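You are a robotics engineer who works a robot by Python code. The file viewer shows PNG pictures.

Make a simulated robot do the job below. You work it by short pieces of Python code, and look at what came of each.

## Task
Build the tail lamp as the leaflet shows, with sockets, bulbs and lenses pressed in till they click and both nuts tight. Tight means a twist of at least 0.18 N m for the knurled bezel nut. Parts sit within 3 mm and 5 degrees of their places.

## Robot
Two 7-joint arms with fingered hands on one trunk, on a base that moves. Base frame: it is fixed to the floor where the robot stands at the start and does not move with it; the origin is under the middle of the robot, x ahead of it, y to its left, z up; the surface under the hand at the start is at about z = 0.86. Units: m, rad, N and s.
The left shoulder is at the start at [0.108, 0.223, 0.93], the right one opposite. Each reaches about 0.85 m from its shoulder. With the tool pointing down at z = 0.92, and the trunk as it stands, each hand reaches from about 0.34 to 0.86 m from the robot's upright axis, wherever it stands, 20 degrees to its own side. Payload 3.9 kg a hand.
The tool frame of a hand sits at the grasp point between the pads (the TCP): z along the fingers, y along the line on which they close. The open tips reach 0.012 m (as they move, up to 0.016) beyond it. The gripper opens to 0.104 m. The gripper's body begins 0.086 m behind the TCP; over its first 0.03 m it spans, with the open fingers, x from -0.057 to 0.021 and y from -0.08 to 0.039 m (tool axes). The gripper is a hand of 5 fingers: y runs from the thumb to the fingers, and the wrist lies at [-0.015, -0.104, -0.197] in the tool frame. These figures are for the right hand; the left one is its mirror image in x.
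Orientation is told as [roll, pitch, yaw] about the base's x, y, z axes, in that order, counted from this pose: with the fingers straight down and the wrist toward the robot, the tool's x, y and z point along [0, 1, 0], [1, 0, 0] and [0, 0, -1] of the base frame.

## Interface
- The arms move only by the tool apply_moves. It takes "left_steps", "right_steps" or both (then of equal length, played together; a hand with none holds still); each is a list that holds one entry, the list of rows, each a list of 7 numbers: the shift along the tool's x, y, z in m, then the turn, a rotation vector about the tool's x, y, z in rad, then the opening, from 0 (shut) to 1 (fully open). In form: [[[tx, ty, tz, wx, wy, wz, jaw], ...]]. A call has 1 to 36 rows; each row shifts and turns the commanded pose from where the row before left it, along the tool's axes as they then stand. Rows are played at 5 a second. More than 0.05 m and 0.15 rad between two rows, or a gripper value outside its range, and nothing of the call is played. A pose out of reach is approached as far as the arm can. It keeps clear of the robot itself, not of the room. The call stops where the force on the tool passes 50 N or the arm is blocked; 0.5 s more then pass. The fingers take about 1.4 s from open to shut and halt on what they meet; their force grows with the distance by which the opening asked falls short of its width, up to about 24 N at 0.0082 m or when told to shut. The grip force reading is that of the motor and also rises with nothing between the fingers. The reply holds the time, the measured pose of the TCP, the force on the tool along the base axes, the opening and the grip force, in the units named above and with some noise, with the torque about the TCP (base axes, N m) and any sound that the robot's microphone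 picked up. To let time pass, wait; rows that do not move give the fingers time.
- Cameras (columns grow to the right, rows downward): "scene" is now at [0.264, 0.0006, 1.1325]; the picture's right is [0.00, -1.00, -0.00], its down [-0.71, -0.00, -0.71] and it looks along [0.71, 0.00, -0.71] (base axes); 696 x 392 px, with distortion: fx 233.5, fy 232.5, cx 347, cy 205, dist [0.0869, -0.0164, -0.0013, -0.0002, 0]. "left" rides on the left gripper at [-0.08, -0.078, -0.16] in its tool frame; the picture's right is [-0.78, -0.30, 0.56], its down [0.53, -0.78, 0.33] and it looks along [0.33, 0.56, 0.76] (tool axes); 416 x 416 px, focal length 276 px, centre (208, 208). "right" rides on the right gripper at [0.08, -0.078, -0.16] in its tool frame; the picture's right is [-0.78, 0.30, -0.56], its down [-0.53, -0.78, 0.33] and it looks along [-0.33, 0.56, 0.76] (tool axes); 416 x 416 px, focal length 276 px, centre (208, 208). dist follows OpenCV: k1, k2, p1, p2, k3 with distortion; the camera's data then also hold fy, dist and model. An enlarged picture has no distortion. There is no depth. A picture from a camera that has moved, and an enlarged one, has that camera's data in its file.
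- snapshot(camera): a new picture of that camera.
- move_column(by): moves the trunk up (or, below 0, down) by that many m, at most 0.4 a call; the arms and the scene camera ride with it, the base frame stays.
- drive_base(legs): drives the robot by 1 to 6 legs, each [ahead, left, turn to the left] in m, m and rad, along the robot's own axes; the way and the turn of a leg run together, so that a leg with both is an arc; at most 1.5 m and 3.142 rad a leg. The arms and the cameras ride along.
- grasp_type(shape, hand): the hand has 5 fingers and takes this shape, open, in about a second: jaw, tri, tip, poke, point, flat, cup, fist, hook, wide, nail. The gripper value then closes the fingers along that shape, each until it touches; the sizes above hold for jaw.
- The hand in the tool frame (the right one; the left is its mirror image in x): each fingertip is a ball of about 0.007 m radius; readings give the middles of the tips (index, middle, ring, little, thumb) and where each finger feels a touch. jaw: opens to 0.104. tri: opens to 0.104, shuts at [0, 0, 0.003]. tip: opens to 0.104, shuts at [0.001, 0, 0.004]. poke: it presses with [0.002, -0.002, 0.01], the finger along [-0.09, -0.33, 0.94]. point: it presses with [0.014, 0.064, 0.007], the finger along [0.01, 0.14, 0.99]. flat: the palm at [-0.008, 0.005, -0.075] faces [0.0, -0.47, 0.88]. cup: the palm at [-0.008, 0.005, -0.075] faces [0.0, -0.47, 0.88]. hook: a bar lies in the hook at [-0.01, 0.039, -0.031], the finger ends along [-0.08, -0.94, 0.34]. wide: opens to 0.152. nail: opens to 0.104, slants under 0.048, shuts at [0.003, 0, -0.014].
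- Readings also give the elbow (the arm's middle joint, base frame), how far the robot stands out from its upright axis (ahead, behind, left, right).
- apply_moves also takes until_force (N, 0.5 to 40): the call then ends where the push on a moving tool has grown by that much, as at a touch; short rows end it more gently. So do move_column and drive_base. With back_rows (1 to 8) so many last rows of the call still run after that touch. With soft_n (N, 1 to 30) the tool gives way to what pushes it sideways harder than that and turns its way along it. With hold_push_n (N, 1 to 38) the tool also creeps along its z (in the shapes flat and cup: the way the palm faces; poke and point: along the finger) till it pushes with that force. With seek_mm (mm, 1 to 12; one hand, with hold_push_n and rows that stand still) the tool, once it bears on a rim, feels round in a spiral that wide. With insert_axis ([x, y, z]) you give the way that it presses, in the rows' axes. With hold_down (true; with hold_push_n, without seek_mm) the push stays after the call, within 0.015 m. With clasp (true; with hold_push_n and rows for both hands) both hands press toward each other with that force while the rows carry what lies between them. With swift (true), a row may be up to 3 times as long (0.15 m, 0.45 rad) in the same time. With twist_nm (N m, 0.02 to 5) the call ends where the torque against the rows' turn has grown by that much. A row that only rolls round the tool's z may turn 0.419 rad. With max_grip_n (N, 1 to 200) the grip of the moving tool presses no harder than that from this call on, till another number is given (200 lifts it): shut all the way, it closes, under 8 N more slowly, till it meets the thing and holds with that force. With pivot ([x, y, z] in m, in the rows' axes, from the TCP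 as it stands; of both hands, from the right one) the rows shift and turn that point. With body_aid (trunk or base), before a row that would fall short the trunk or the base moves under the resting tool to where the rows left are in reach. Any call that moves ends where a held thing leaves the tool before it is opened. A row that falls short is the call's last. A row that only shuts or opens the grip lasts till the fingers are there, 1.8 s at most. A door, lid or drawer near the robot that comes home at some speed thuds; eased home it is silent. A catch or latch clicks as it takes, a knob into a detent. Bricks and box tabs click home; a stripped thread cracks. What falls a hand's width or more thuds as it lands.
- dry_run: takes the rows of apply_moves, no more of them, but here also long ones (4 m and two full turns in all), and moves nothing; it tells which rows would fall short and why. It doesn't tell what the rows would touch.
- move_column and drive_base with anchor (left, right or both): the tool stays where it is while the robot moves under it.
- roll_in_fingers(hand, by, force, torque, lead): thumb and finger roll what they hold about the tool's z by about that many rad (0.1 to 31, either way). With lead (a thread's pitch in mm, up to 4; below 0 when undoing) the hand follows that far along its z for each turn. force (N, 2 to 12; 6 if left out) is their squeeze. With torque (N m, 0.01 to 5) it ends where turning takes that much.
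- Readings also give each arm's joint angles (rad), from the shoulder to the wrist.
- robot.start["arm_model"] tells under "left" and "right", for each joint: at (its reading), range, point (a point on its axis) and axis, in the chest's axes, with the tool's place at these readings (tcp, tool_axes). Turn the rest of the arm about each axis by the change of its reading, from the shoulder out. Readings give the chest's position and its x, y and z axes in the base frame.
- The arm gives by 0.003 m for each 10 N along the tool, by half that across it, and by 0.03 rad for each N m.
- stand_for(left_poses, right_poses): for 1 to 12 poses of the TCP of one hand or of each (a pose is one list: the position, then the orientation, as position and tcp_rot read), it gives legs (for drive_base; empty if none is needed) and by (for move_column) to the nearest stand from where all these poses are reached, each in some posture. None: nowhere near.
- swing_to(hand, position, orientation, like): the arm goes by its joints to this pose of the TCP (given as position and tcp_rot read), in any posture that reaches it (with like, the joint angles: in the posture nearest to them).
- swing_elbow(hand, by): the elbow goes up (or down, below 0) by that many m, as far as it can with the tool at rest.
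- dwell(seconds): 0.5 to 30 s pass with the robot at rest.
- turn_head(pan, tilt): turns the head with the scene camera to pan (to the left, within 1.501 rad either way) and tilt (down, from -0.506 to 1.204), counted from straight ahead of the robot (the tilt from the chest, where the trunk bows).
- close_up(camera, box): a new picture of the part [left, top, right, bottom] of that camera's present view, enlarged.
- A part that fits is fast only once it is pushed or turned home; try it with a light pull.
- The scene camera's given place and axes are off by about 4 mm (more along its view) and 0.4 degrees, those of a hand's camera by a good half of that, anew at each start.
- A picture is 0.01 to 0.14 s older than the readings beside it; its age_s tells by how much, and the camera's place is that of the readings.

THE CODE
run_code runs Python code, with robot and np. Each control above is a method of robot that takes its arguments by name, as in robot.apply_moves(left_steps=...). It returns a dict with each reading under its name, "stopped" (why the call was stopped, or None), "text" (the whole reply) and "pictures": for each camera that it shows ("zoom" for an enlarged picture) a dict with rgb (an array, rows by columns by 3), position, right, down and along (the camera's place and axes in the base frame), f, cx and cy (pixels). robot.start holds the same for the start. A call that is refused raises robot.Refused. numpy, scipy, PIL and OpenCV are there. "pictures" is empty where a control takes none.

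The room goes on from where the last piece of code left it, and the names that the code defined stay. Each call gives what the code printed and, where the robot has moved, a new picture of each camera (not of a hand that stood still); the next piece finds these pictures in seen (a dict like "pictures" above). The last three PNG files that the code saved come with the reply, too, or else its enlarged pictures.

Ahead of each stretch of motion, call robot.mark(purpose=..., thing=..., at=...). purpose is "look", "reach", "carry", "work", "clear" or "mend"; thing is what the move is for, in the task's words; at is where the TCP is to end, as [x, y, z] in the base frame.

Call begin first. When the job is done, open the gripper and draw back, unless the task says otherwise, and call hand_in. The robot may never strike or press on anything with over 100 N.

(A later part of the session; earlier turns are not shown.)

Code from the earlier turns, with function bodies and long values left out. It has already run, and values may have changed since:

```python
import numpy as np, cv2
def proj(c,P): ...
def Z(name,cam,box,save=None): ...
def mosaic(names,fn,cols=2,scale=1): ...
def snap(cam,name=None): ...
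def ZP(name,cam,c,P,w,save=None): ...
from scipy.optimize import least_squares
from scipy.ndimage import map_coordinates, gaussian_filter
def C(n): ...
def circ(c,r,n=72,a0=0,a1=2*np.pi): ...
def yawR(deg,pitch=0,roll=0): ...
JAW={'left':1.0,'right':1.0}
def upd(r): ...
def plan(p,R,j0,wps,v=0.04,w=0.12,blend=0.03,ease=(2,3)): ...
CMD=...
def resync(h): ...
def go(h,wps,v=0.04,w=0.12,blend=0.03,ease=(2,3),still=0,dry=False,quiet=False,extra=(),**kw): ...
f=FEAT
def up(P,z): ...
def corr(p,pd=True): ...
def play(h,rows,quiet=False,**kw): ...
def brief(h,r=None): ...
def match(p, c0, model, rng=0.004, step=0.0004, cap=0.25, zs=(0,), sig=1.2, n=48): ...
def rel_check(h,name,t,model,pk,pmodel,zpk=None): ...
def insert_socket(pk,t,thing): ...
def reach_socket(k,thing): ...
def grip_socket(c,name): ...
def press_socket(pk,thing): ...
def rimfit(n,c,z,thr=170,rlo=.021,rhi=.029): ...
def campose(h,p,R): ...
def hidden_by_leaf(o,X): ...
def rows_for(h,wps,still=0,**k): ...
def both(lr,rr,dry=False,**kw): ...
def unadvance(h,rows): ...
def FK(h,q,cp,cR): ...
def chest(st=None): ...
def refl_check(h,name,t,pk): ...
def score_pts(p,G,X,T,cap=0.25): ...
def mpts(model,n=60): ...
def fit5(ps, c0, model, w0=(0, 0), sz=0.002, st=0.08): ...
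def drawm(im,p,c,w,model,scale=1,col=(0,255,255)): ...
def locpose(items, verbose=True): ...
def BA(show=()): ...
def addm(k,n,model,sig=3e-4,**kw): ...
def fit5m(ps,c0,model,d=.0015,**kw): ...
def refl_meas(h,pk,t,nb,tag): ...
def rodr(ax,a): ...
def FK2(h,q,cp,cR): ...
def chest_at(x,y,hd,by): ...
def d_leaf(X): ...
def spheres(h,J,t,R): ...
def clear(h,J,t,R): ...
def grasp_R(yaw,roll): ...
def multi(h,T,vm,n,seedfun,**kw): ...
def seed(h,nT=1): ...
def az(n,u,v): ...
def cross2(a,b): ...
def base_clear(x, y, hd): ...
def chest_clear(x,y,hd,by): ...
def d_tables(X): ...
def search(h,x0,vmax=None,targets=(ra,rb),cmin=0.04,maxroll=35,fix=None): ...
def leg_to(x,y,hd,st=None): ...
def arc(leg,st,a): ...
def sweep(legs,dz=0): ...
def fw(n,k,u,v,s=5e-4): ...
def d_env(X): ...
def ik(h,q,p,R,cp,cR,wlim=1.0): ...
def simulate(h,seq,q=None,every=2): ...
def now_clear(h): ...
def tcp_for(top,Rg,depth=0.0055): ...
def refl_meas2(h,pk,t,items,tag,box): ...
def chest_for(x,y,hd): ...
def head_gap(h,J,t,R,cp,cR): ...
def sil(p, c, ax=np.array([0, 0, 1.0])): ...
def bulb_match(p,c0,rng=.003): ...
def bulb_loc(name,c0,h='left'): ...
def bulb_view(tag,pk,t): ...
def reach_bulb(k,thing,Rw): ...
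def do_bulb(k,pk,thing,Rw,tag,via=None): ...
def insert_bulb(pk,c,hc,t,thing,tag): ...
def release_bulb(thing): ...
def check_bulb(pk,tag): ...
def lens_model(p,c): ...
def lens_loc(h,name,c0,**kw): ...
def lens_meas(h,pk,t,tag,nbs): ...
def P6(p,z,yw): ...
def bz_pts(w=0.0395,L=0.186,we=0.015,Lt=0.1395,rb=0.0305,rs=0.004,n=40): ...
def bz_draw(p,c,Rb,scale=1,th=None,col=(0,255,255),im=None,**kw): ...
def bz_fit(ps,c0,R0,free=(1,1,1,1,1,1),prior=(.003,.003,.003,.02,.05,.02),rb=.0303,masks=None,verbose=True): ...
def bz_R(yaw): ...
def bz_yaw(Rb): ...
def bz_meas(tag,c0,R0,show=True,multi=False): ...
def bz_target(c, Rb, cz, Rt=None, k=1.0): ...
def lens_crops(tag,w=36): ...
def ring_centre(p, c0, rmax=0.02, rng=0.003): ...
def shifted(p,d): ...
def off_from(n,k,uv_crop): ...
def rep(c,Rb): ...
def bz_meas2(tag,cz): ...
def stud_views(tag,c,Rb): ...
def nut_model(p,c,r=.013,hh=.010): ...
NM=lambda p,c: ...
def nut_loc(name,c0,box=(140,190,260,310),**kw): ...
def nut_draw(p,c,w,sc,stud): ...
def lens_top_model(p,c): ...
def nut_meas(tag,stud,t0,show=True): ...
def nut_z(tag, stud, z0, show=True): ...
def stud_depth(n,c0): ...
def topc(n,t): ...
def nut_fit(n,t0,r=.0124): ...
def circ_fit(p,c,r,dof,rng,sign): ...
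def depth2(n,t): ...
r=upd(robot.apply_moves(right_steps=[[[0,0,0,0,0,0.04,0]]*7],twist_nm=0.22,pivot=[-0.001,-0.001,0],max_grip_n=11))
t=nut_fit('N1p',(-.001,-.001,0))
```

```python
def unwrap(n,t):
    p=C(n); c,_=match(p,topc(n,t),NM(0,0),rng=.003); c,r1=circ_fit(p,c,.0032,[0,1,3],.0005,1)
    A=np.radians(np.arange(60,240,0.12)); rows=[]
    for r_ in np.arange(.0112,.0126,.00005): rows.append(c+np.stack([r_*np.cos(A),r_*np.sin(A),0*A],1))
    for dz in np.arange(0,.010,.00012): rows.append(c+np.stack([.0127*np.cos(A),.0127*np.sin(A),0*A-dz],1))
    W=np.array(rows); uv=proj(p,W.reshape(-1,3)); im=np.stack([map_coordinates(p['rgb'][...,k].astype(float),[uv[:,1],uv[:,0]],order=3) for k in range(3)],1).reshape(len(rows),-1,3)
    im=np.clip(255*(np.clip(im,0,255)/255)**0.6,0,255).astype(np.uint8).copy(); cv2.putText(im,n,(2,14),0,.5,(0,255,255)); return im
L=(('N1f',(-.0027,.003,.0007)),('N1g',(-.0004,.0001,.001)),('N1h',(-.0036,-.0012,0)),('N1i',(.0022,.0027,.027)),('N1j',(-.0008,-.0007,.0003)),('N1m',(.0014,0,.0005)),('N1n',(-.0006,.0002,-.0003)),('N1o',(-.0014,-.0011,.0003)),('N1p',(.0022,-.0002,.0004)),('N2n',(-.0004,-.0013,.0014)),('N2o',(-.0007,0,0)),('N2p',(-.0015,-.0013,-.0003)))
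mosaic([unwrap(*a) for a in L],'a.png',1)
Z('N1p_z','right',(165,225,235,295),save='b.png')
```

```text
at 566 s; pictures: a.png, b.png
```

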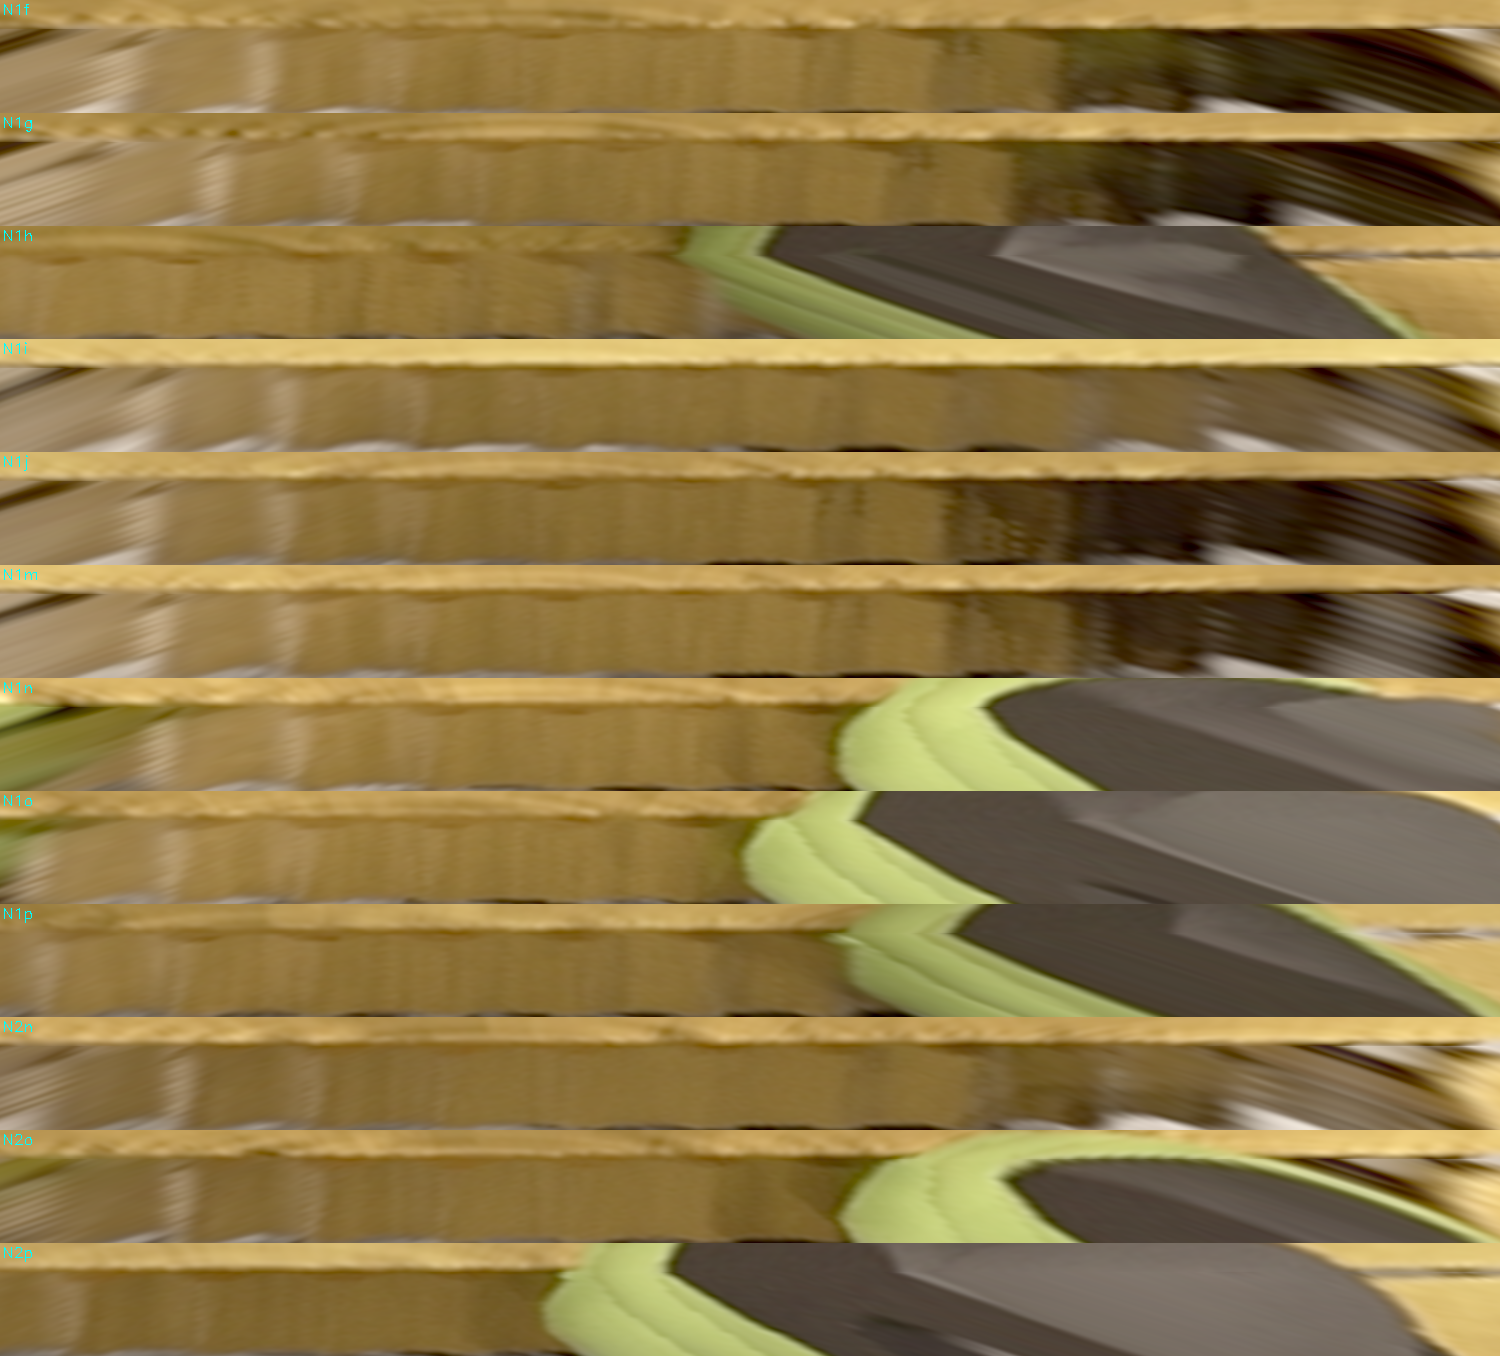

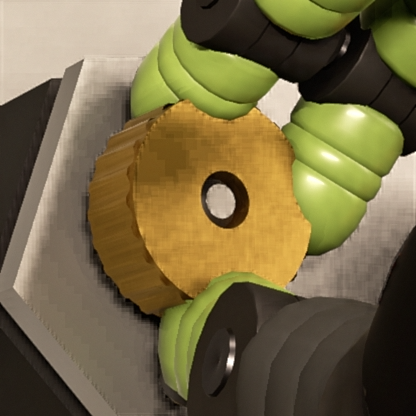

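```python
robot.mark(purpose='clear',thing='left nut',at=[0.50,-0.20,0.99])
r=upd(robot.apply_moves(right_steps=[[[0,0,0,0,0,0,0.42]]])); brief('right',r); JAW['right']=0.42
resync('right'); resync('left'); p,Rc=CMD['right']
YLl=yawR(-5)
wr=[(up(p,0.975),Rc,0.5),(np.array([0.50,-0.28,1.0]),yawR(-10),0.6)]
wl=[(up(f['studL'],0.985)+[-.005,.03,0],YLl,0.9),(up(f['studL'],0.953),YLl,1.0)]
rr=rows_for('right',wr,v=0.04,blend=0.03,ease=(3,3)); lr=[[0,0,0,0,0,0,0.7]]*4+rows_for('left',wl,v=0.035,blend=0.025,ease=(3,4))
both(lr,rr,dry=True)
q=simulate('left',plan(*CMD['left'],0.7,wl+[(up(f['studL'],0.923),YLl,0.4),(up(f['studL'],0.923),yawR(-60),0.4)],0.04,0.13,0.0,(0,0)),every=2)
```

```text
right t 568.3 pos [0.5087, 0.1348, 0.9211] rot [-0.003, -0.005, -0.349] F [-0.1, 0.0, 0.6] T [0.0, 0.01, -0.01] w 0.0435 gf 0.0 tips [[0.0079, 0.0294, 0.0045], [-0.0006, -0.0301, 0.003]]
   | right_mean force: [-1.74, -2.14, 0.98]
18 every row is in reach
left fingertips at the last pose, as now bent (base frame): [[0.553, 0.133, 0.949], [0.507, 0.146, 1.001], [0.505, 0.162, 1.009], [0.505, 0.174, 1.015], [0.466, 0.141, 0.95]]
right fingertips at the last pose, as now bent (base frame): [[0.532, -0.275, 0.991], [0.529, -0.292, 0.991], [0.491, -0.301, 1.05], [0.488, -0.312, 1.057], [0.473, -0.272, 0.992]]
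0 [0.467 0.432 0.999] err 0.0 q [ 2.5  1.5 -1.6  1.9  1.5 -1.6  0.5] elb [0.14 0.55 1.02] env 0.238 2 tips 0.234 tab 0.162 0.253
2 [0.478 0.353 0.995] err 0.0 q [ 2.4  1.3 -1.6  2.   1.5 -1.6  0.7] elb [0.17 0.54 1.05] env 0.216 2 tips 0.212 tab 0.156 0.245
4 [0.49  0.274 0.991] err 0.0 q [ 2.4  1.2 -1.6  2.1  1.5 -1.5  0.9] elb [0.22 0.52 1.08] env 0.195 2 tips 0.191 tab 0.152 0.239
6 [0.501 0.196 0.987] err 0.0 q [ 2.4  0.9 -1.6  2.1  1.5 -1.5  1.1] elb [0.27 0.48 1.1 ] env 0.173 2 tips 0.17 tab 0.148 0.235
8 [0.511 0.137 0.947] err 0.0 q [ 2.3  0.8 -1.6  2.1  1.4 -1.4  1.2] elb [0.31 0.45 1.11] env 0.14 2 tips 0.136 tab 0.108 0.195
10 [0.511 0.137 0.923] err 0.0 q [ 2.3  0.9 -1.6  2.1  1.4 -1.3  1. ] elb [0.31 0.46 1.09] env 0.129 2 tips 0.126 tab 0.084 0.172
12 [0.511 0.137 0.923] err 0.0 q [ 2.2  0.9 -1.6  2.1  1.5 -1.2  0.7] elb [0.3  0.47 1.07] env 0.133 2 tips 0.128 tab 0.084 0.172
14 [0.511 0.137 0.923] err 0.0 q [ 2.2  0.9 -1.6  2.   1.7 -1.1  0.3] elb [0.3  0.48 1.06] env 0.138 2 tips 0.133 tab 0.084 0.171
16 [0.511 0.137 0.923] err 0.0 q [ 2.1  0.9 -1.5  1.9  1.8 -1.1 -0. ] elb [0.3  0.48 1.05] env 0.142 6 tips 0.14 tab 0.084 0.171
at 568 s; pictures: scene, right
```

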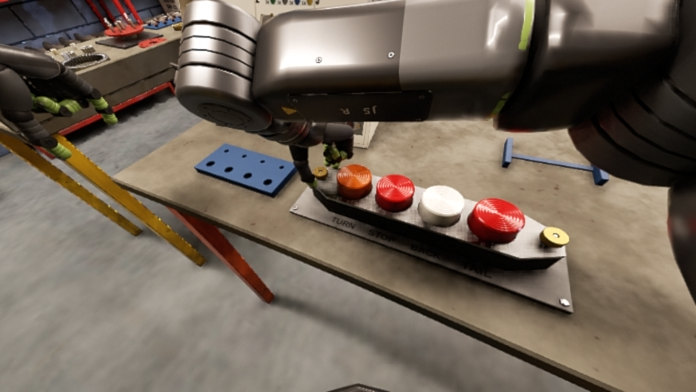

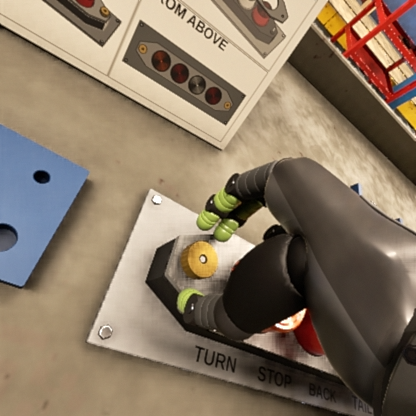

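```python
robot.mark(purpose='mend',thing='left nut: tighten it with the left hand',at=[float(x) for x in up(f['studL'],0.923)])
lr=[[0,0,0,0,0,0,0.7]]*5+rows_for('left',wl,v=0.035,blend=0.025,ease=(3,4))
r=both(lr,rr)
r=upd(robot.grasp_type(shape='tri',hand='left')); JAW['left']=1.0; print(r['left_fingertips'])
Z('N1q','left',(186,205,296,315),save='a.png'); t=nut_fit('N1q',(0,0,.030))
```

```text
left t 573.3 pos [0.5102, 0.1387, 0.9544] rot [-0.005, 0.003, -0.085] F [0.6, 0.1, -0.1] T [0.01, -0.03, -0.02] w 0.0991 gf 0.0 tips [[-0.0001, 0.0588, 0.0018], [-0.0003, -0.0589, 0.0021]]
   now [0.5102 0.1376 0.9535] err mm [-0.4  0.9  0.5] rot err [-0.002  0.003  0.003]
right t 573.3 pos [0.5021, -0.2785, 0.9944] rot [0.0, -0.001, -0.179] F [0.6, 0.1, 0.5] T [0.0, -0.05, -0.02] w 0.0611 gf 0.0 tips [[0.0097, 0.0384, 0.003], [-0.0001, -0.0388, 0.0025]]
   now [ 0.5009 -0.2783  0.9967] err mm [ 0.9  1.7 -3.3] rot err [ 0.002 -0.003 -0.004]
[[-0.0087, 0.0582, 0.003], [0.0089, 0.0548, 0.0049], [0.024, -0.0073, -0.056], [0.0373, -0.0077, -0.0624], [-0.0003, -0.0589, 0.0021]]
N1q in tool [-0.2 -0.3 31.1] n 112 res px 0.1 cam tcp z 0.9533 -> top z 0.9223
at 574 s; pictures: scene, right, left, a.png
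```

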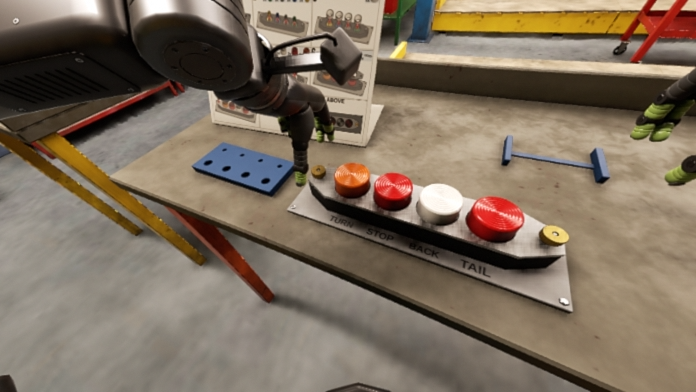

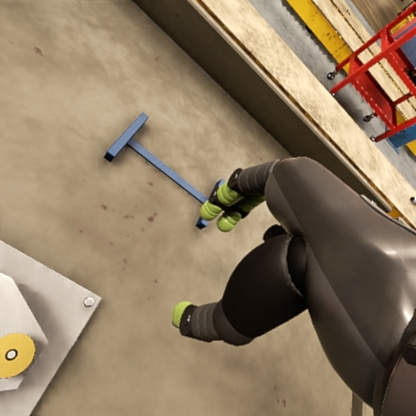

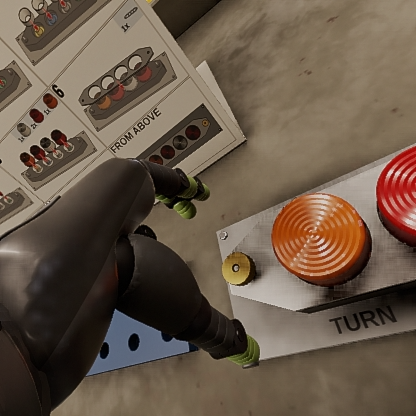

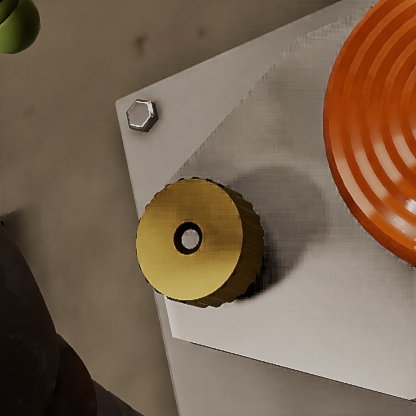

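```python
p,Rc=CMD['left']; tg=p+Rc@np.array([-0.0002,0.0003,0.0318])
r=go('left',[(tg+[0,0,0.014],Rc,0.55),(tg,Rc,0.36)],v=0.006,ease=(1,2),still=1,until_force=4); print(r['left_fingertips'])
Z('N1r','left',(166,195,276,305),save='a.png'); t=nut_fit('N1r',(0,-.0005,-.0005))
```

```text
left t 576.4 pos [0.511, 0.1369, 0.9212] rot [-0.005, 0.003, -0.085] F [0.2, -0.6, 0.2] T [0.01, -0.03, 0.01] w 0.0369 gf 0.1 tips [[-0.0094, 0.0258, 0.0038], [0.0001, -0.0275, 0.0027]]
   now [0.512  0.1366 0.9204] err mm [ 1.1  0.1 -0.8] rot err [0.001 0.003 0.001]
[[-0.0094, 0.0258, 0.0038], [0.0089, 0.0258, 0.0042], [0.0249, -0.0069, -0.0554], [0.036, -0.0079, -0.0621], [0.0001, -0.0275, 0.0027]]
N1r in tool [ 0.5 -1.6 -1.2] n 115 res px 0.12 cam tcp z 0.9204 -> top z 0.9216
at 576 s; pictures: scene, left, a.png
```

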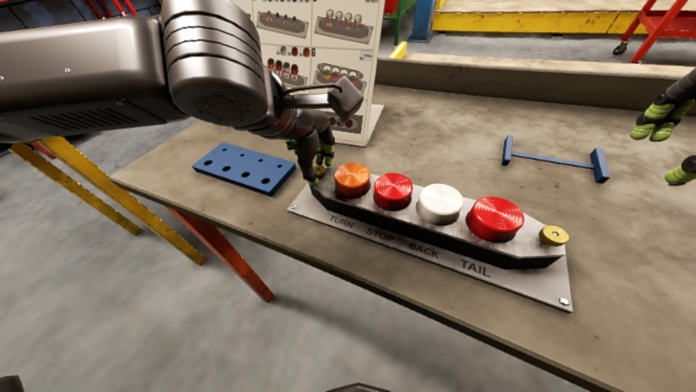

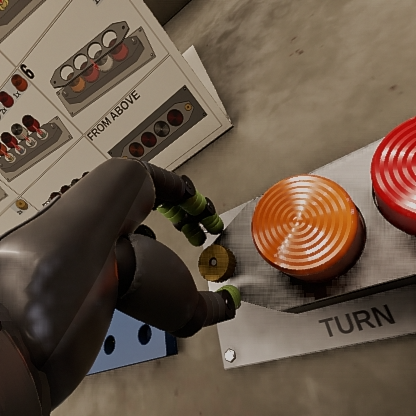

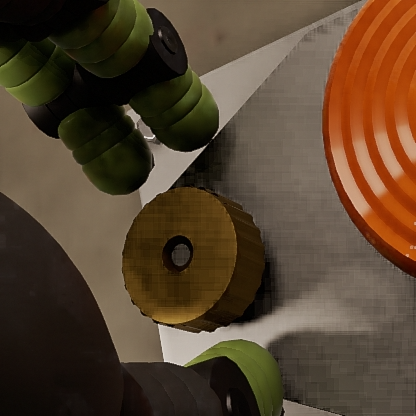

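```python
robot.mark(purpose='work',thing='tighten the left nut',at=[float(x) for x in up(f['studL'],0.922)])
r=play('left',[[0.0005,-0.0007,0,0,0,0,0.3],[0,0,0,0,0,0,0],[0,0,0,0,0,0,0],[0,0,0,0,0,0,0]],max_grip_n=10); print(r['left_fingertips'])
Z('N1s','left',(166,195,276,305),save='a.png'); t=nut_fit('N1s',(0,-.0005,-.001))
```

```text
left t 578.8 pos [0.5103, 0.1373, 0.9219] rot [-0.005, 0.003, -0.085] F [1.4, -1.0, 0.6] T [0.03, -0.02, 0.02] w 0.0172 gf 7.5 tips [[-0.0086, 0.0144, 0.0041], [-0.0004, -0.0191, 0.0034]]
   | left_mean force: [0.74, 0.06, 0.07]
   | left_touch: [[-0.0069, 0.0105, 0.0046], [0.0069, 0.0103, 0.0039], -, -, [0.0011, -0.0138, 0.0026]]
   now [0.5117 0.1362 0.9204] err mm [ 1.5 -0.9 -0.8] rot err [-0.001  0.004  0.002]
[[-0.0086, 0.0144, 0.0041], [0.0089, 0.0144, 0.0041], [0.0249, -0.006, -0.0649], [0.0364, -0.0081, -0.0689], [-0.0004, -0.0191, 0.0034]]
N1s in tool [ 0.5 -0.7 -1. ] n 105 res px 0.17 cam tcp z 0.9204 -> top z 0.9213
at 579 s; pictures: scene, left, a.png
```

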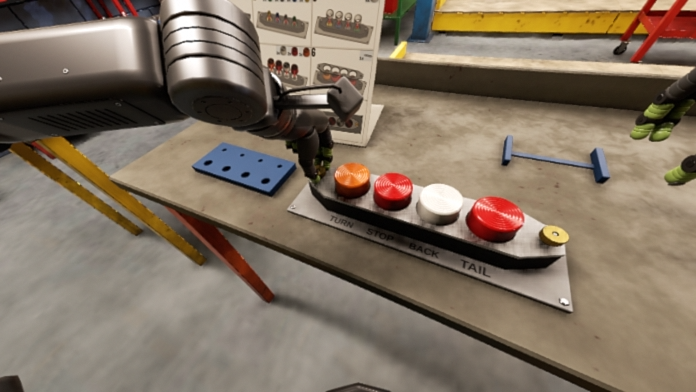

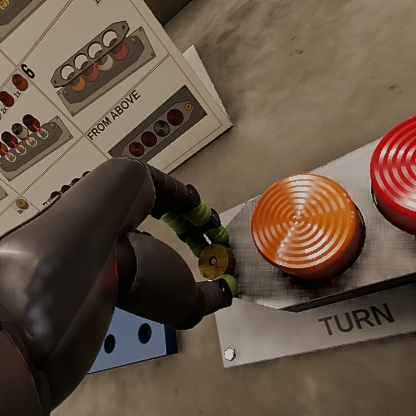

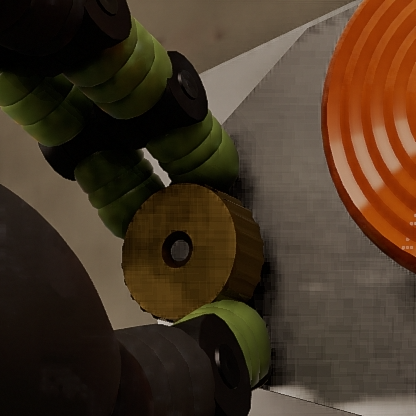

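```python
r=upd(robot.apply_moves(left_steps=[[[0,0,0,0,0,0,0]]*2+[[0,0,0,0,0,0.04,0]]*10],twist_nm=0.25,pivot=[0.0005,-0.0007,0],max_grip_n=17)); brief('left',r); print(r['left_fingertips'])
Z('N1t','left',(166,195,276,305),save='a.png'); t=nut_fit('N1t',(0,-.0005,-.001))
```

```text
left t 581.7 pos [0.5113, 0.139, 0.9209] rot [-0.004, -0.003, -0.481] F [1.7, 1.8, -0.5] T [-0.02, 0.02, 0.1] w 0.0155 gf 17.2 tips [[-0.0088, 0.0139, 0.004], [-0.0007, -0.0184, 0.0033]]
   | left_touch: [[-0.0072, 0.0112, 0.0033], [0.0069, 0.0091, 0.0038], -, -, [-0.0016, -0.0136, 0.0024]]
[[-0.0088, 0.0139, 0.004], [0.0102, 0.0128, 0.0035], [0.0251, -0.0051, -0.0651], [0.0362, -0.0064, -0.0699], [-0.0007, -0.0184, 0.0033]]
N1t in tool [-0.4 -0.2 -1.1] n 103 res px 0.21 cam tcp z 0.9221 -> top z 0.9232
at 582 s; pictures: scene, left, a.png
```

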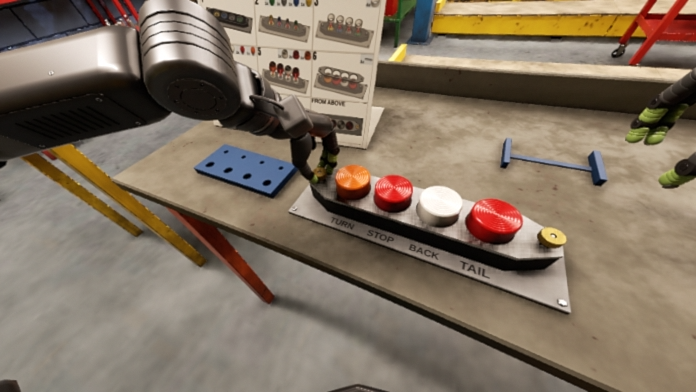

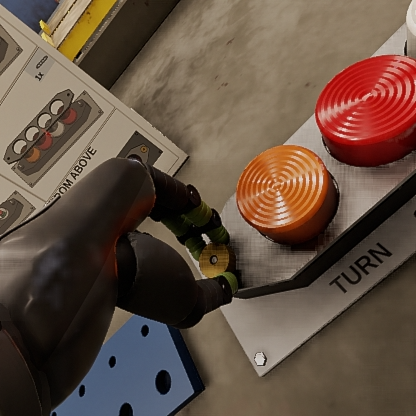

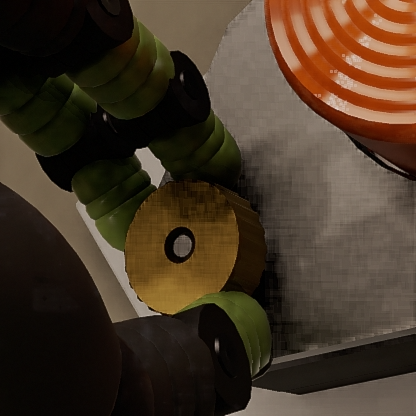

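```python
r=upd(robot.apply_moves(left_steps=[[[0,0,0,0,0,0.04,0]]*10],twist_nm=0.17,pivot=[0.0,-0.0003,0])); brief('left',r); print(r['left_fingertips'])
Z('N1u','left',(166,195,276,305),save='a.png'); t=nut_fit('N1u',(0,-.0005,-.001))
```

```text
left t 584.0 pos [0.5102, 0.1367, 0.9218] rot [0.004, -0.005, -0.877] F [2.0, 1.8, -0.2] T [0.02, -0.02, 0.22] w 0.016 gf 17.2 tips [[-0.0076, 0.0153, 0.0034], [-0.0007, -0.0184, 0.0033]]
   | left_touch: [[-0.0064, 0.0107, 0.004], [0.0062, 0.0094, 0.004], -, -, [0.0002, -0.0128, 0.0028]]
[[-0.0076, 0.0153, 0.0034], [0.0086, 0.0136, 0.0038], [0.0251, -0.0051, -0.0651], [0.0362, -0.0064, -0.0699], [-0.0007, -0.0184, 0.0033]]
N1u in tool [-0.3 -0.5 -0.9] n 104 res px 0.17 cam tcp z 0.9214 -> top z 0.9223
at 584 s; pictures: scene, left, a.png
```

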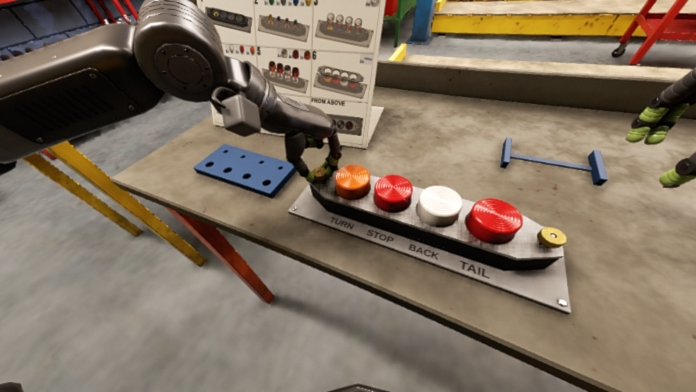

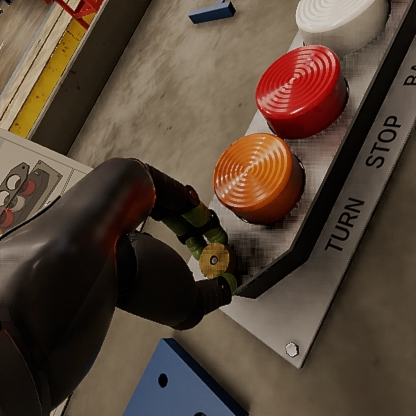

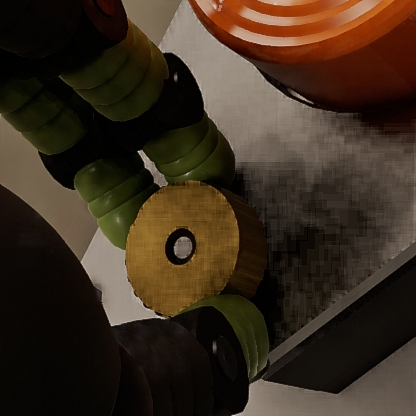

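```python
r=upd(robot.apply_moves(left_steps=[[[0,0,0,0,0,0.04,0]]*5],twist_nm=0.12,pivot=[-0.0003,-0.0005,0])); brief('left',r); print(r['left_fingertips'])
T=[r['left_torque'][2]]
for i in range(2):
    r=upd(robot.dwell(seconds=0.5)); T.append(r['left_torque'][2]); print(r['left_torque'],r['left_mean force'],r['left_touch'],r.get('heard'))
print(np.mean(T))
Z('N1v','left',(150,160,310,320),save='a.png')
```

```text
left t 585.4 pos [0.5103, 0.1377, 0.9207] rot [-0.002, -0.002, -1.076] F [2.6, 0.6, 0.6] T [-0.02, -0.04, 0.27] w 0.0171 gf 17.1 tips [[-0.0086, 0.0152, 0.0036], [-0.0001, -0.0176, 0.0024]]
   | left_touch: [[-0.0076, 0.0117, 0.0043], [0.0062, 0.0097, 0.0027], -, -, [0.0001, -0.013, 0.0018]]
[[-0.0086, 0.0152, 0.0036], [0.0086, 0.0126, 0.0034], [0.0251, -0.0051, -0.0651], [0.0362, -0.0064, -0.0699], [-0.0001, -0.0176, 0.0024]]
[0.0, -0.04, 0.25] [2.98, 1.3, 0.02] [[-0.0065, 0.0108, 0.0042], [0.0063, 0.0101, 0.0032], None, None, [-0.0004, -0.0126, 0.0024]] None
[0.0, -0.05, 0.24] [3.31, 1.42, 0.3] [[-0.0067, 0.0108, 0.0036], [0.0059, 0.0106, 0.0025], None, None, [0.0003, -0.0129, 0.0017]] None
0.25333333333333335
at 586 s; pictures: scene, left, a.png
```

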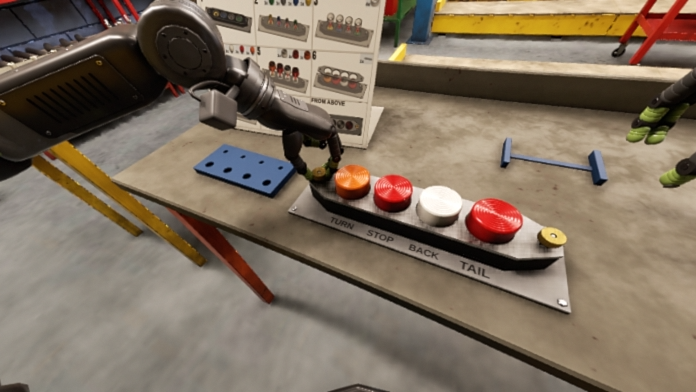

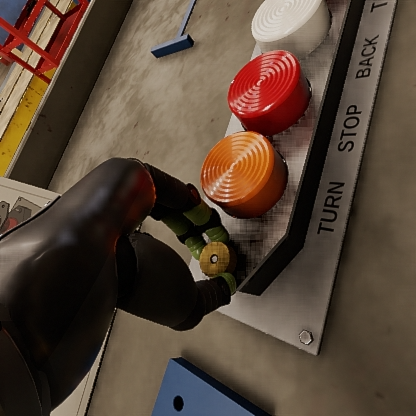

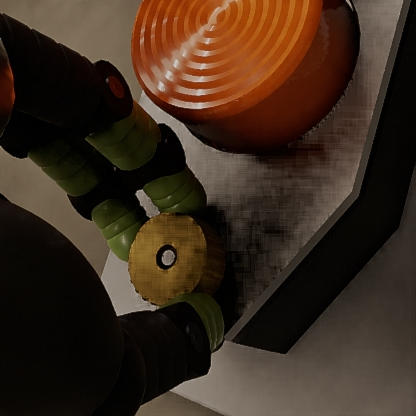

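```python
Z('N1w','left',(180,225,250,295))
for n,t in(('N1q',(-.0002,-.0003,.031)),('N1r',(.0005,-.0016,-.0012)),('N1s',(.0005,-.0007,-.001)),('N1t',(-.0004,-.0002,-.0011)),('N1u',(-.0003,-.0005,-.0009)),('N1w',(-.0003,-.0005,-.0009))): depth2(n,t)
def depth3(n,stud):
    p=C(n); c,_=match(p,up(stud,.923),NM(0,0),rng=.004); c,r1=circ_fit(p,c,.0032,[0,1,3],.0005,1)
    c2,r2=circ_fit(p,c-[0,0,.0009],.002,[0,1,3],.0005,-1)
    d=c2-p['position']; zs=np.arange(-.002,.002,1e-5); P=c2+d*(zs/d[2])[:,None]; e=np.linalg.norm(P[:,:2]-c[:2],axis=1); i=e.argmin()
    print(n,'depth mm',round((c[2]-P[i,2])*1000,3),'miss',round(e[i]*1000,3),round(r1*1000,2),round(r2*1000,2))
ZP('NRs','scene',corr(snap('scene')),up(f['studR'],.922),116); Z('NRr','right',(0,320,70,390))
for n in('N2ks','N2ls','N2ms','N2ns','N2os','N2q','NRs','NRr'): depth3(n,f['studR'])
mosaic(['N1w','NRr'],'a.png',2,1.5)
```

```text
N1q depth mm 1.03 miss 0.013 3.32 2.06
N1r depth mm 1.07 miss 0.02 3.35 2.01
N1s depth mm 0.95 miss 0.003 3.36 1.99
N1t depth mm 0.94 miss 0.006 3.34 2.04
N1u depth mm 0.86 miss 0.012 3.34 2.04
N1w depth mm 0.88 miss 0.001 3.36 2.02
N2ks depth mm 1.08 miss 0.049 3.31 2.06
N2ls depth mm 0.74 miss 0.033 3.26 2.11
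N2ms depth mm 0.83 miss 0.047 3.28 2.08
N2ns depth mm 0.88 miss 0.046 3.3 2.07
N2os depth mm 0.79 miss 0.052 3.29 2.09
N2q depth mm 0.83 miss 0.057 3.29 2.07
NRs depth mm 0.75 miss 0.03 3.29 2.08
NRr depth mm 1.03 miss 0.007 3.34 2.05
at 586 s; pictures: a.png
```

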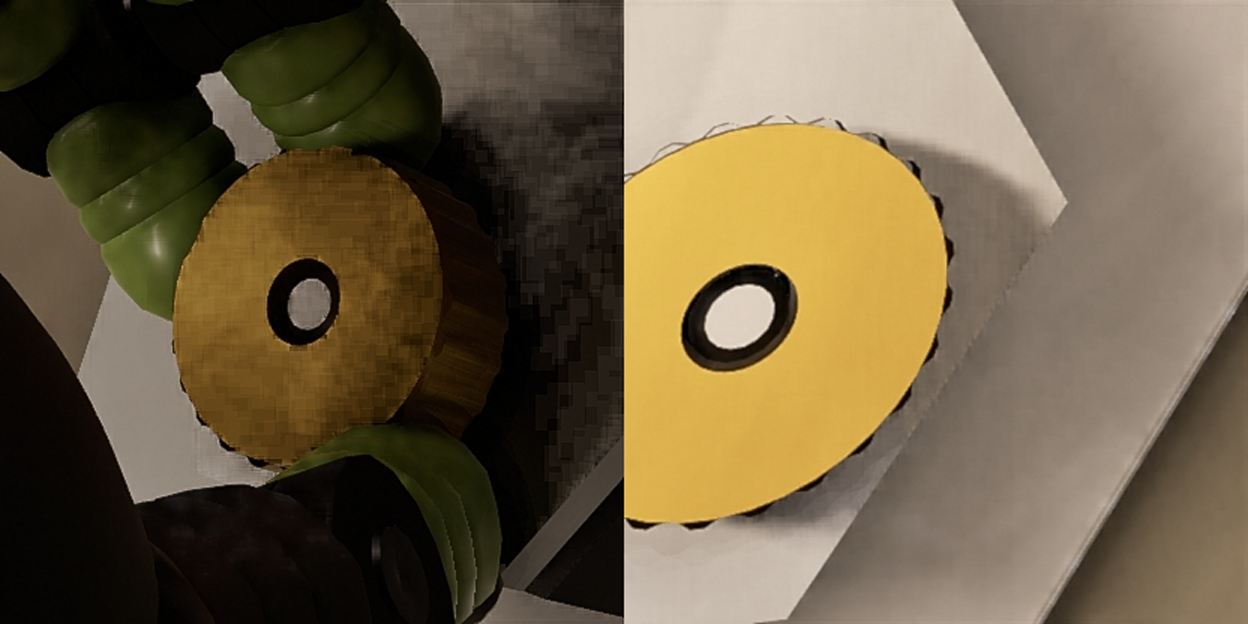

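```python
robot.mark(purpose='clear',thing='left nut',at=[0.47,0.33,1.02])
r=upd(robot.apply_moves(left_steps=[[[0,0,0,0,0,0,0.33]]])); brief('left',r); JAW['left']=0.33
resync('left'); resync('right'); p,Rc=CMD['left']
wl=[(up(p,0.965),Rc,0.36),(np.array([0.47,0.33,1.02]),yawR(-15),0.9)]
YT=yawR(3)
wr=[(up(f['studR'],0.975)+[.008,-.01,0],YT,0.5),(up(f['studR'],0.945),YT,0.42)]
lr=rows_for('left',wl,v=0.03,blend=0.015,ease=(3,3)); rr=rows_for('right',wr,v=0.02,blend=0.02,ease=(2,3),still=1)
both(lr,rr,dry=True)
robot.mark(purpose='reach',thing='right nut: check that it is still tight',at=[float(x) for x in up(f['studR'],0.922)])
r=both(lr,rr)
Z('N2r','right',(130,205,240,315),save='a.png'); t=nut_fit('N2r',(0,0,.022)); depth2('N2r',t)
```

```text
left t 587.9 pos [0.5092, 0.1376, 0.9218] rot [-0.002, -0.001, -1.083] F [1.4, 0.4, -0.2] T [-0.02, -0.02, 0.01] w 0.0348 gf 0.1 tips [[-0.0088, 0.024, 0.0043], [0.0004, -0.0262, 0.0033]]
   | left_mean force: [1.07, 0.35, -0.35]
12 every row is in reach
left fingertips at the last pose, as now bent (base frame): [[0.491, 0.316, 1.015], [0.496, 0.333, 1.015], [0.47, 0.356, 1.077], [0.471, 0.368, 1.081], [0.445, 0.337, 1.016]]
right fingertips at the last pose, as now bent (base frame): [[0.464, -0.184, 0.939], [0.465, -0.202, 0.939], [0.421, -0.22, 0.998], [0.421, -0.231, 1.004], [0.388, -0.197, 0.94]]
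left t 591.5 pos [0.47, 0.3314, 1.0175] rot [-0.001, -0.001, -0.262] F [-1.1, -0.2, 0.2] T [-0.02, -0.01, -0.01] w 0.0955 gf 0.0 tips [[-0.0091, 0.0533, 0.0043], [0.0002, -0.0544, 0.0025]]
   now [0.472  0.3314 1.018 ] err mm [ 2.   1.4 -2. ] rot err [ 0.002 -0.001 -0.002]
right t 591.5 pos [0.4277, -0.1936, 0.9439] rot [-0.005, 0.002, 0.054] F [-1.1, -0.7, 0.8] T [-0.02, 0.03, -0.01] w 0.0437 gf 0.1 tips [[0.0092, 0.0292, 0.0048], [-0.0005, -0.0296, 0.0028]]
   now [ 0.4257 -0.1939  0.9459] err mm [-0.5 -1.2  0.9] rot err [-0.005  0.005  0.002]
N2r in tool [ 1.2 -0.2 22.9] n 113 res px 0.18 cam tcp z 0.9459 -> top z 0.923
N2r depth mm 0.96 miss 0.011 3.24 2.12
at 592 s; pictures: scene, right, left, a.png
```

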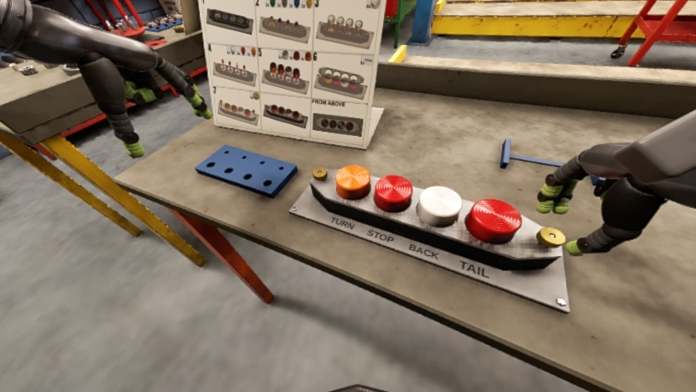

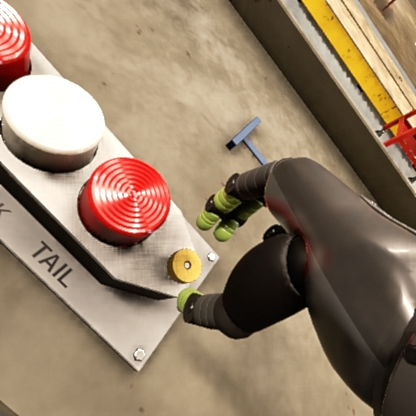

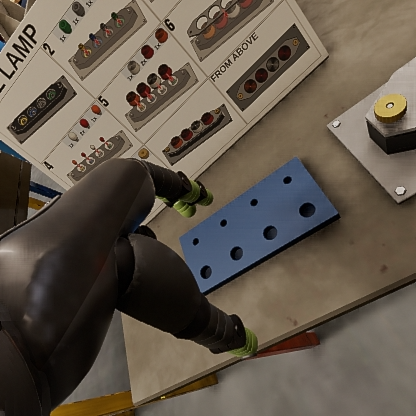

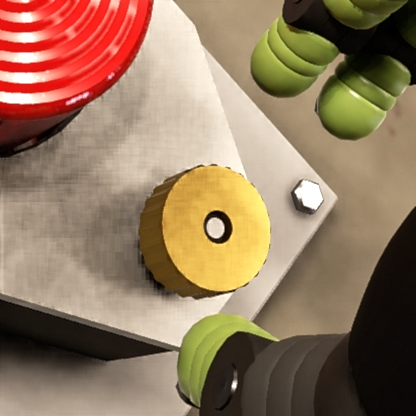

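```python
p,Rc=CMD['right']; tg=p+Rc@np.array([0.0013,0.0004,0.0239])
r=go('right',[(tg+[0,0,0.012],Rc,0.38),(tg,Rc,0.34)],v=0.006,ease=(1,2),still=1,until_force=4)
Z('N2s','right',(140,195,250,305)); t=nut_fit('N2s',(0,-.0005,-.001))
d=np.clip(t-np.array([0,-0.0007,-0.001]),-.002,.002)
robot.mark(purpose='work',thing='check the twist of the right nut',at=[float(x) for x in up(f['studR'],0.922)])
r=play('right',[[*d,0,0,0,0.3],[0,0,0,0,0,0,0],[0,0,0,0,0,0,0],[0,0,0,0,0,0,0]],max_grip_n=10); print(r['right_fingertips'])
Z('N2t','right',(140,195,250,305),save='a.png'); t=nut_fit('N2t',(0,-.0005,-.001))
```

```text
right t 593.1 pos [0.4272, -0.1944, 0.9201] rot [-0.005, 0.002, 0.054] F [0.1, -0.6, 0.6] T [0.02, -0.07, 0.02] w 0.0361 gf 0.1 tips [[0.0094, 0.0242, 0.0042], [0.0009, -0.0257, 0.0034]]
   now [ 0.427  -0.1941  0.922 ] err mm [ 0.5 -2.7  0.9] rot err [-0.003  0.006  0.002]
N2s in tool [ 1.2 -0.5 -0.1] n 112 res px 0.24 cam tcp z 0.922 -> top z 0.9221
right t 595.0 pos [0.4273, -0.1944, 0.9213] rot [-0.006, 0.003, 0.052] F [1.1, -4.4, 2.5] T [0.16, 0.17, 0.08] w 0.0122 gf 2.6 tips [[0.008, 0.0116, 0.0038], [-0.0014, -0.0172, 0.0035]]
   | right_mean force: [1.25, -2.58, 4.57]
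   | right_touch: [[0.0075, 0.0098, 0.0037], [-0.0067, 0.0056, 0.0037], -, -, [0.0007, -0.0139, 0.0036]]
   now [ 0.4266 -0.1946  0.9225] err mm [-0.1 -4.5  2.2] rot err [-0.004  0.004  0.   ]
[[0.008, 0.0116, 0.0038], [-0.0092, 0.0077, 0.0038], [-0.0251, -0.0066, -0.0548], [-0.0358, -0.0075, -0.0616], [-0.0014, -0.0172, 0.0035]]
N2t in tool [ 2.1 -0.6 -0.4] n 98 res px 0.33 cam tcp z 0.9225 -> top z 0.9228
at 595 s; pictures: scene, right, a.png
```

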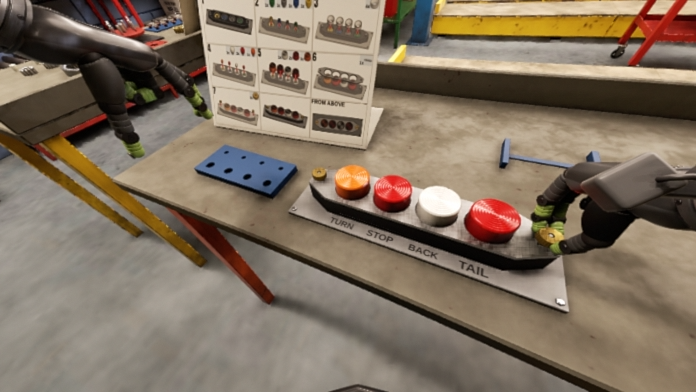

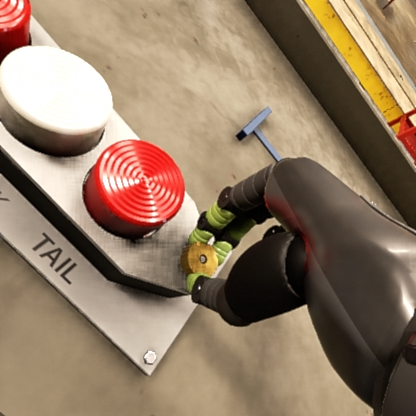

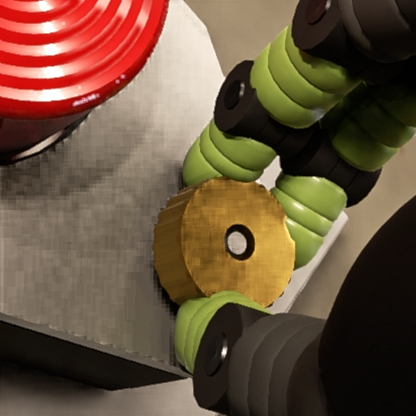

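```python
robot.mark(purpose='clear',thing='right nut',at=[0.47,-0.47,1.02])
r=upd(robot.apply_moves(right_steps=[[[0,0,0,0,0,0,0.42]]])); brief('right',r); JAW['right']=0.42
resync('right'); resync('left'); p,Rc=CMD['right']
wr=[(up(p,0.97),Rc,0.45),(np.array([0.45,-0.50,1.02]),yawR(-25),0.9)]
rr=rows_for('right',wr,v=0.04,blend=0.02,ease=(3,3))
for y0 in(0,-10,-20,-30):
    wl=[(up(f['studR'],0.985)+[.01,.03,0],yawR(y0),0.5),(up(f['studR'],0.922),yawR(y0),0.36),(up(f['studR'],0.922),yawR(-65),0.36)]
    lr=rows_for('left',wl,v=0.04,blend=[0.025,0],ease=(2,0))
    print(y0,end=' '); both(lr,rr,dry=True)
wl=[(up(f['studR'],0.985)+[.01,.03,0],yawR(-15),0.5),(up(f['studR'],0.922),yawR(-15),0.36),(up(f['studR'],0.922),yawR(-65),0.36)]
q=simulate('left',plan(*CMD['left'],0.7,wl,0.04,0.13,0.0,(0,0)),every=3)
```

```text
right t 597.2 pos [0.4284, -0.1934, 0.9199] rot [-0.005, 0.002, 0.056] F [-0.5, -0.6, -0.4] T [0.01, -0.01, -0.03] w 0.0438 gf 0.1 tips [[0.0089, 0.0299, 0.0044], [-0.0006, -0.0303, 0.0032]]
   | right_mean force: [-0.18, -5.93, 1.96]
0 25 every row is in reach
left fingertips at the last pose, as now bent (base frame): [[0.439, -0.245, 0.919], [0.456, -0.238, 0.919], [0.444, -0.176, 0.979], [0.454, -0.171, 0.985], [0.402, -0.143, 0.92]]
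right fingertips at the last pose, as now bent (base frame): [[0.481, -0.503, 1.011], [0.473, -0.518, 1.011], [0.433, -0.519, 1.071], [0.428, -0.528, 1.077], [0.423, -0.486, 1.012]]
-10 24 every row is in reach
left fingertips at the last pose, as now bent (base frame): [[0.44, -0.245, 0.919], [0.456, -0.238, 0.919], [0.445, -0.176, 0.979], [0.455, -0.171, 0.985], [0.402, -0.143, 0.92]]
right fingertips at the last pose, as now bent (base frame): [[0.481, -0.503, 1.011], [0.473, -0.518, 1.011], [0.433, -0.519, 1.071], [0.428, -0.528, 1.077], [0.423, -0.486, 1.012]]
-20 22 every row is in reach
left fingertips at the last pose, as now bent (base frame): [[0.439, -0.245, 0.92], [0.456, -0.239, 0.92], [0.445, -0.176, 0.98], [0.454, -0.171, 0.986], [0.402, -0.144, 0.92]]
right fingertips at the last pose, as now bent (base frame): [[0.481, -0.503, 1.011], [0.473, -0.518, 1.011], [0.433, -0.519, 1.071], [0.428, -0.528, 1.077], [0.423, -0.486, 1.012]]
-30 21 every row is in reach
left fingertips at the last pose, as now bent (base frame): [[0.439, -0.246, 0.919], [0.456, -0.239, 0.919], [0.445, -0.177, 0.979], [0.454, -0.171, 0.985], [0.402, -0.144, 0.92]]
right fingertips at the last pose, as now bent (base frame): [[0.481, -0.503, 1.011], [0.473, -0.518, 1.011], [0.433, -0.519, 1.071], [0.428, -0.528, 1.077], [0.423, -0.486, 1.012]]
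0 [0.468 0.292 1.016] err 0.0 q [ 2.4  1.3 -1.4  2.   1.7 -1.5  0.6] elb [0.2  0.53 1.06] env 0.227 2 tips 0.224 tab 0.177 0.26
3 [0.46  0.173 1.008] err 0.0 q [ 2.4  1.  -1.5  2.1  1.6 -1.5  0.9] elb [0.26 0.48 1.1 ] env 0.217 2 tips 0.214 tab 0.169 0.243
6 [0.452 0.054 1.   ] err 0.0 q [ 2.4  0.6 -1.5  2.1  1.6 -1.5  1.3] elb [0.33 0.39 1.15] env 0.213 2 tips 0.209 tab 0.161 0.227
9 [ 0.443 -0.064  0.992] err 0.0 q [ 2.4  0.2 -1.5  1.9  1.5 -1.5  1.4] elb [0.36 0.28 1.17] env 0.257 2 tips 0.254 tab 0.153 0.219
12 [ 0.433 -0.171  0.967] err 0.0 q [ 2.4 -0.1 -1.5  1.6  1.5 -1.5  1.5] elb [0.36 0.17 1.17] env 0.309 6 tips 0.323 tab 0.128 0.208
15 [ 0.426 -0.192  0.923] err 0.0 q [ 2.3 -0.1 -1.6  1.7  1.4 -1.3  1.4] elb [0.38 0.17 1.14] env 0.314 6 tips 0.342 tab 0.084 0.171
18 [ 0.426 -0.193  0.922] err 0.0 q [ 2.2 -0.  -1.5  1.7  1.4 -1.1  1. ] elb [0.4  0.2  1.12] env 0.305 17 tips 0.347 tab 0.083 0.17
20 [ 0.426 -0.193  0.922] err 0.0 q [ 2.1  0.  -1.5  1.7  1.5 -1.1  0.6] elb [0.4  0.21 1.1 ] env 0.288 17 tips 0.337 tab 0.083 0.157
at 597 s; pictures: scene, right
```

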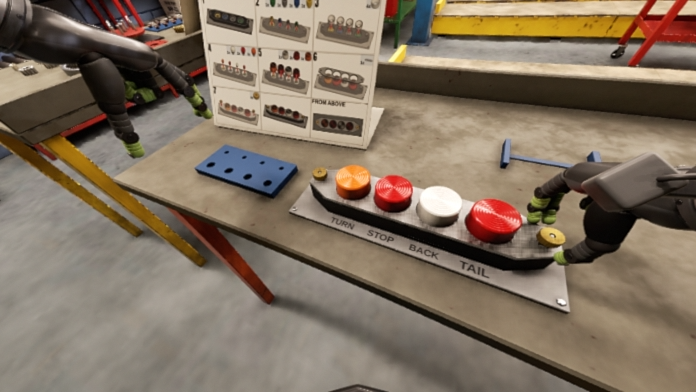

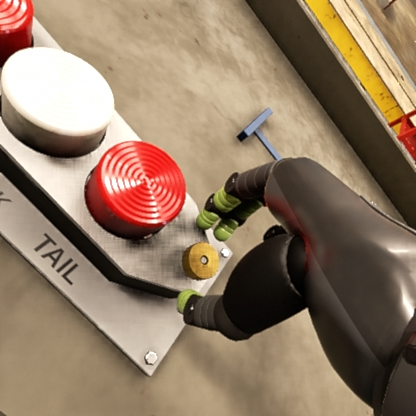

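```python
YC=yawR(-10)
wl=[(up(f['studR'],0.985)+[.008,.03,0],YC,0.5),(up(f['studR'],0.945),YC,0.42)]
lr=[[0,0,0,0,0,0,JAW['left']]]*2+rows_for('left',wl,v=0.04,blend=0.025,ease=(3,4),still=1)
both(lr,rr,dry=True)
robot.mark(purpose='mend',thing='right nut: check its twist with the left hand',at=[float(x) for x in up(f['studR'],0.922)])
r=both(lr,rr)
Z('N2u','left',(180,205,290,315),save='a.png'); t=nut_fit('N2u',(0,0,.022)); depth2('N2u',t)
```

```text
21 every row is in reach
left fingertips at the last pose, as now bent (base frame): [[0.476, -0.212, 0.943], [0.48, -0.194, 0.942], [0.422, -0.168, 1.002], [0.423, -0.157, 1.008], [0.371, -0.184, 0.943]]
right fingertips at the last pose, as now bent (base frame): [[0.481, -0.503, 1.011], [0.473, -0.518, 1.011], [0.433, -0.519, 1.071], [0.428, -0.528, 1.077], [0.423, -0.486, 1.012]]
left t 602.5 pos [0.4238, -0.194, 0.9452] rot [-0.007, -0.001, -0.175] F [0.2, 1.1, 0.5] T [-0.01, 0.0, -0.04] w 0.0444 gf 0.1 tips [[-0.0084, 0.0293, 0.0043], [0.0007, -0.0294, 0.0028]]
   now [ 0.425  -0.1944  0.9465] err mm [-1.2 -1.7  1.5] rot err [-0.     0.003 -0.002]
right t 602.5 pos [0.4514, -0.4985, 1.0146] rot [0.001, 0.0, -0.439] F [0.4, 0.1, -0.2] T [-0.01, 0.0, 0.0] w 0.0936 gf 0.0 tips [[0.0081, 0.0521, 0.0037], [0.0001, -0.055, 0.0029]]
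   now [ 0.4496 -0.4975  1.0186] err mm [-0.4  2.5 -1.4] rot err [ 0.004 -0.001 -0.003]
N2u in tool [ 2.2  0.6 23.3] n 113 res px 0.15 cam tcp z 0.9465 -> top z 0.9232
N2u depth mm 0.99 miss 0.008 3.31 2.06
at 602 s; pictures: scene, right, left, a.png
```

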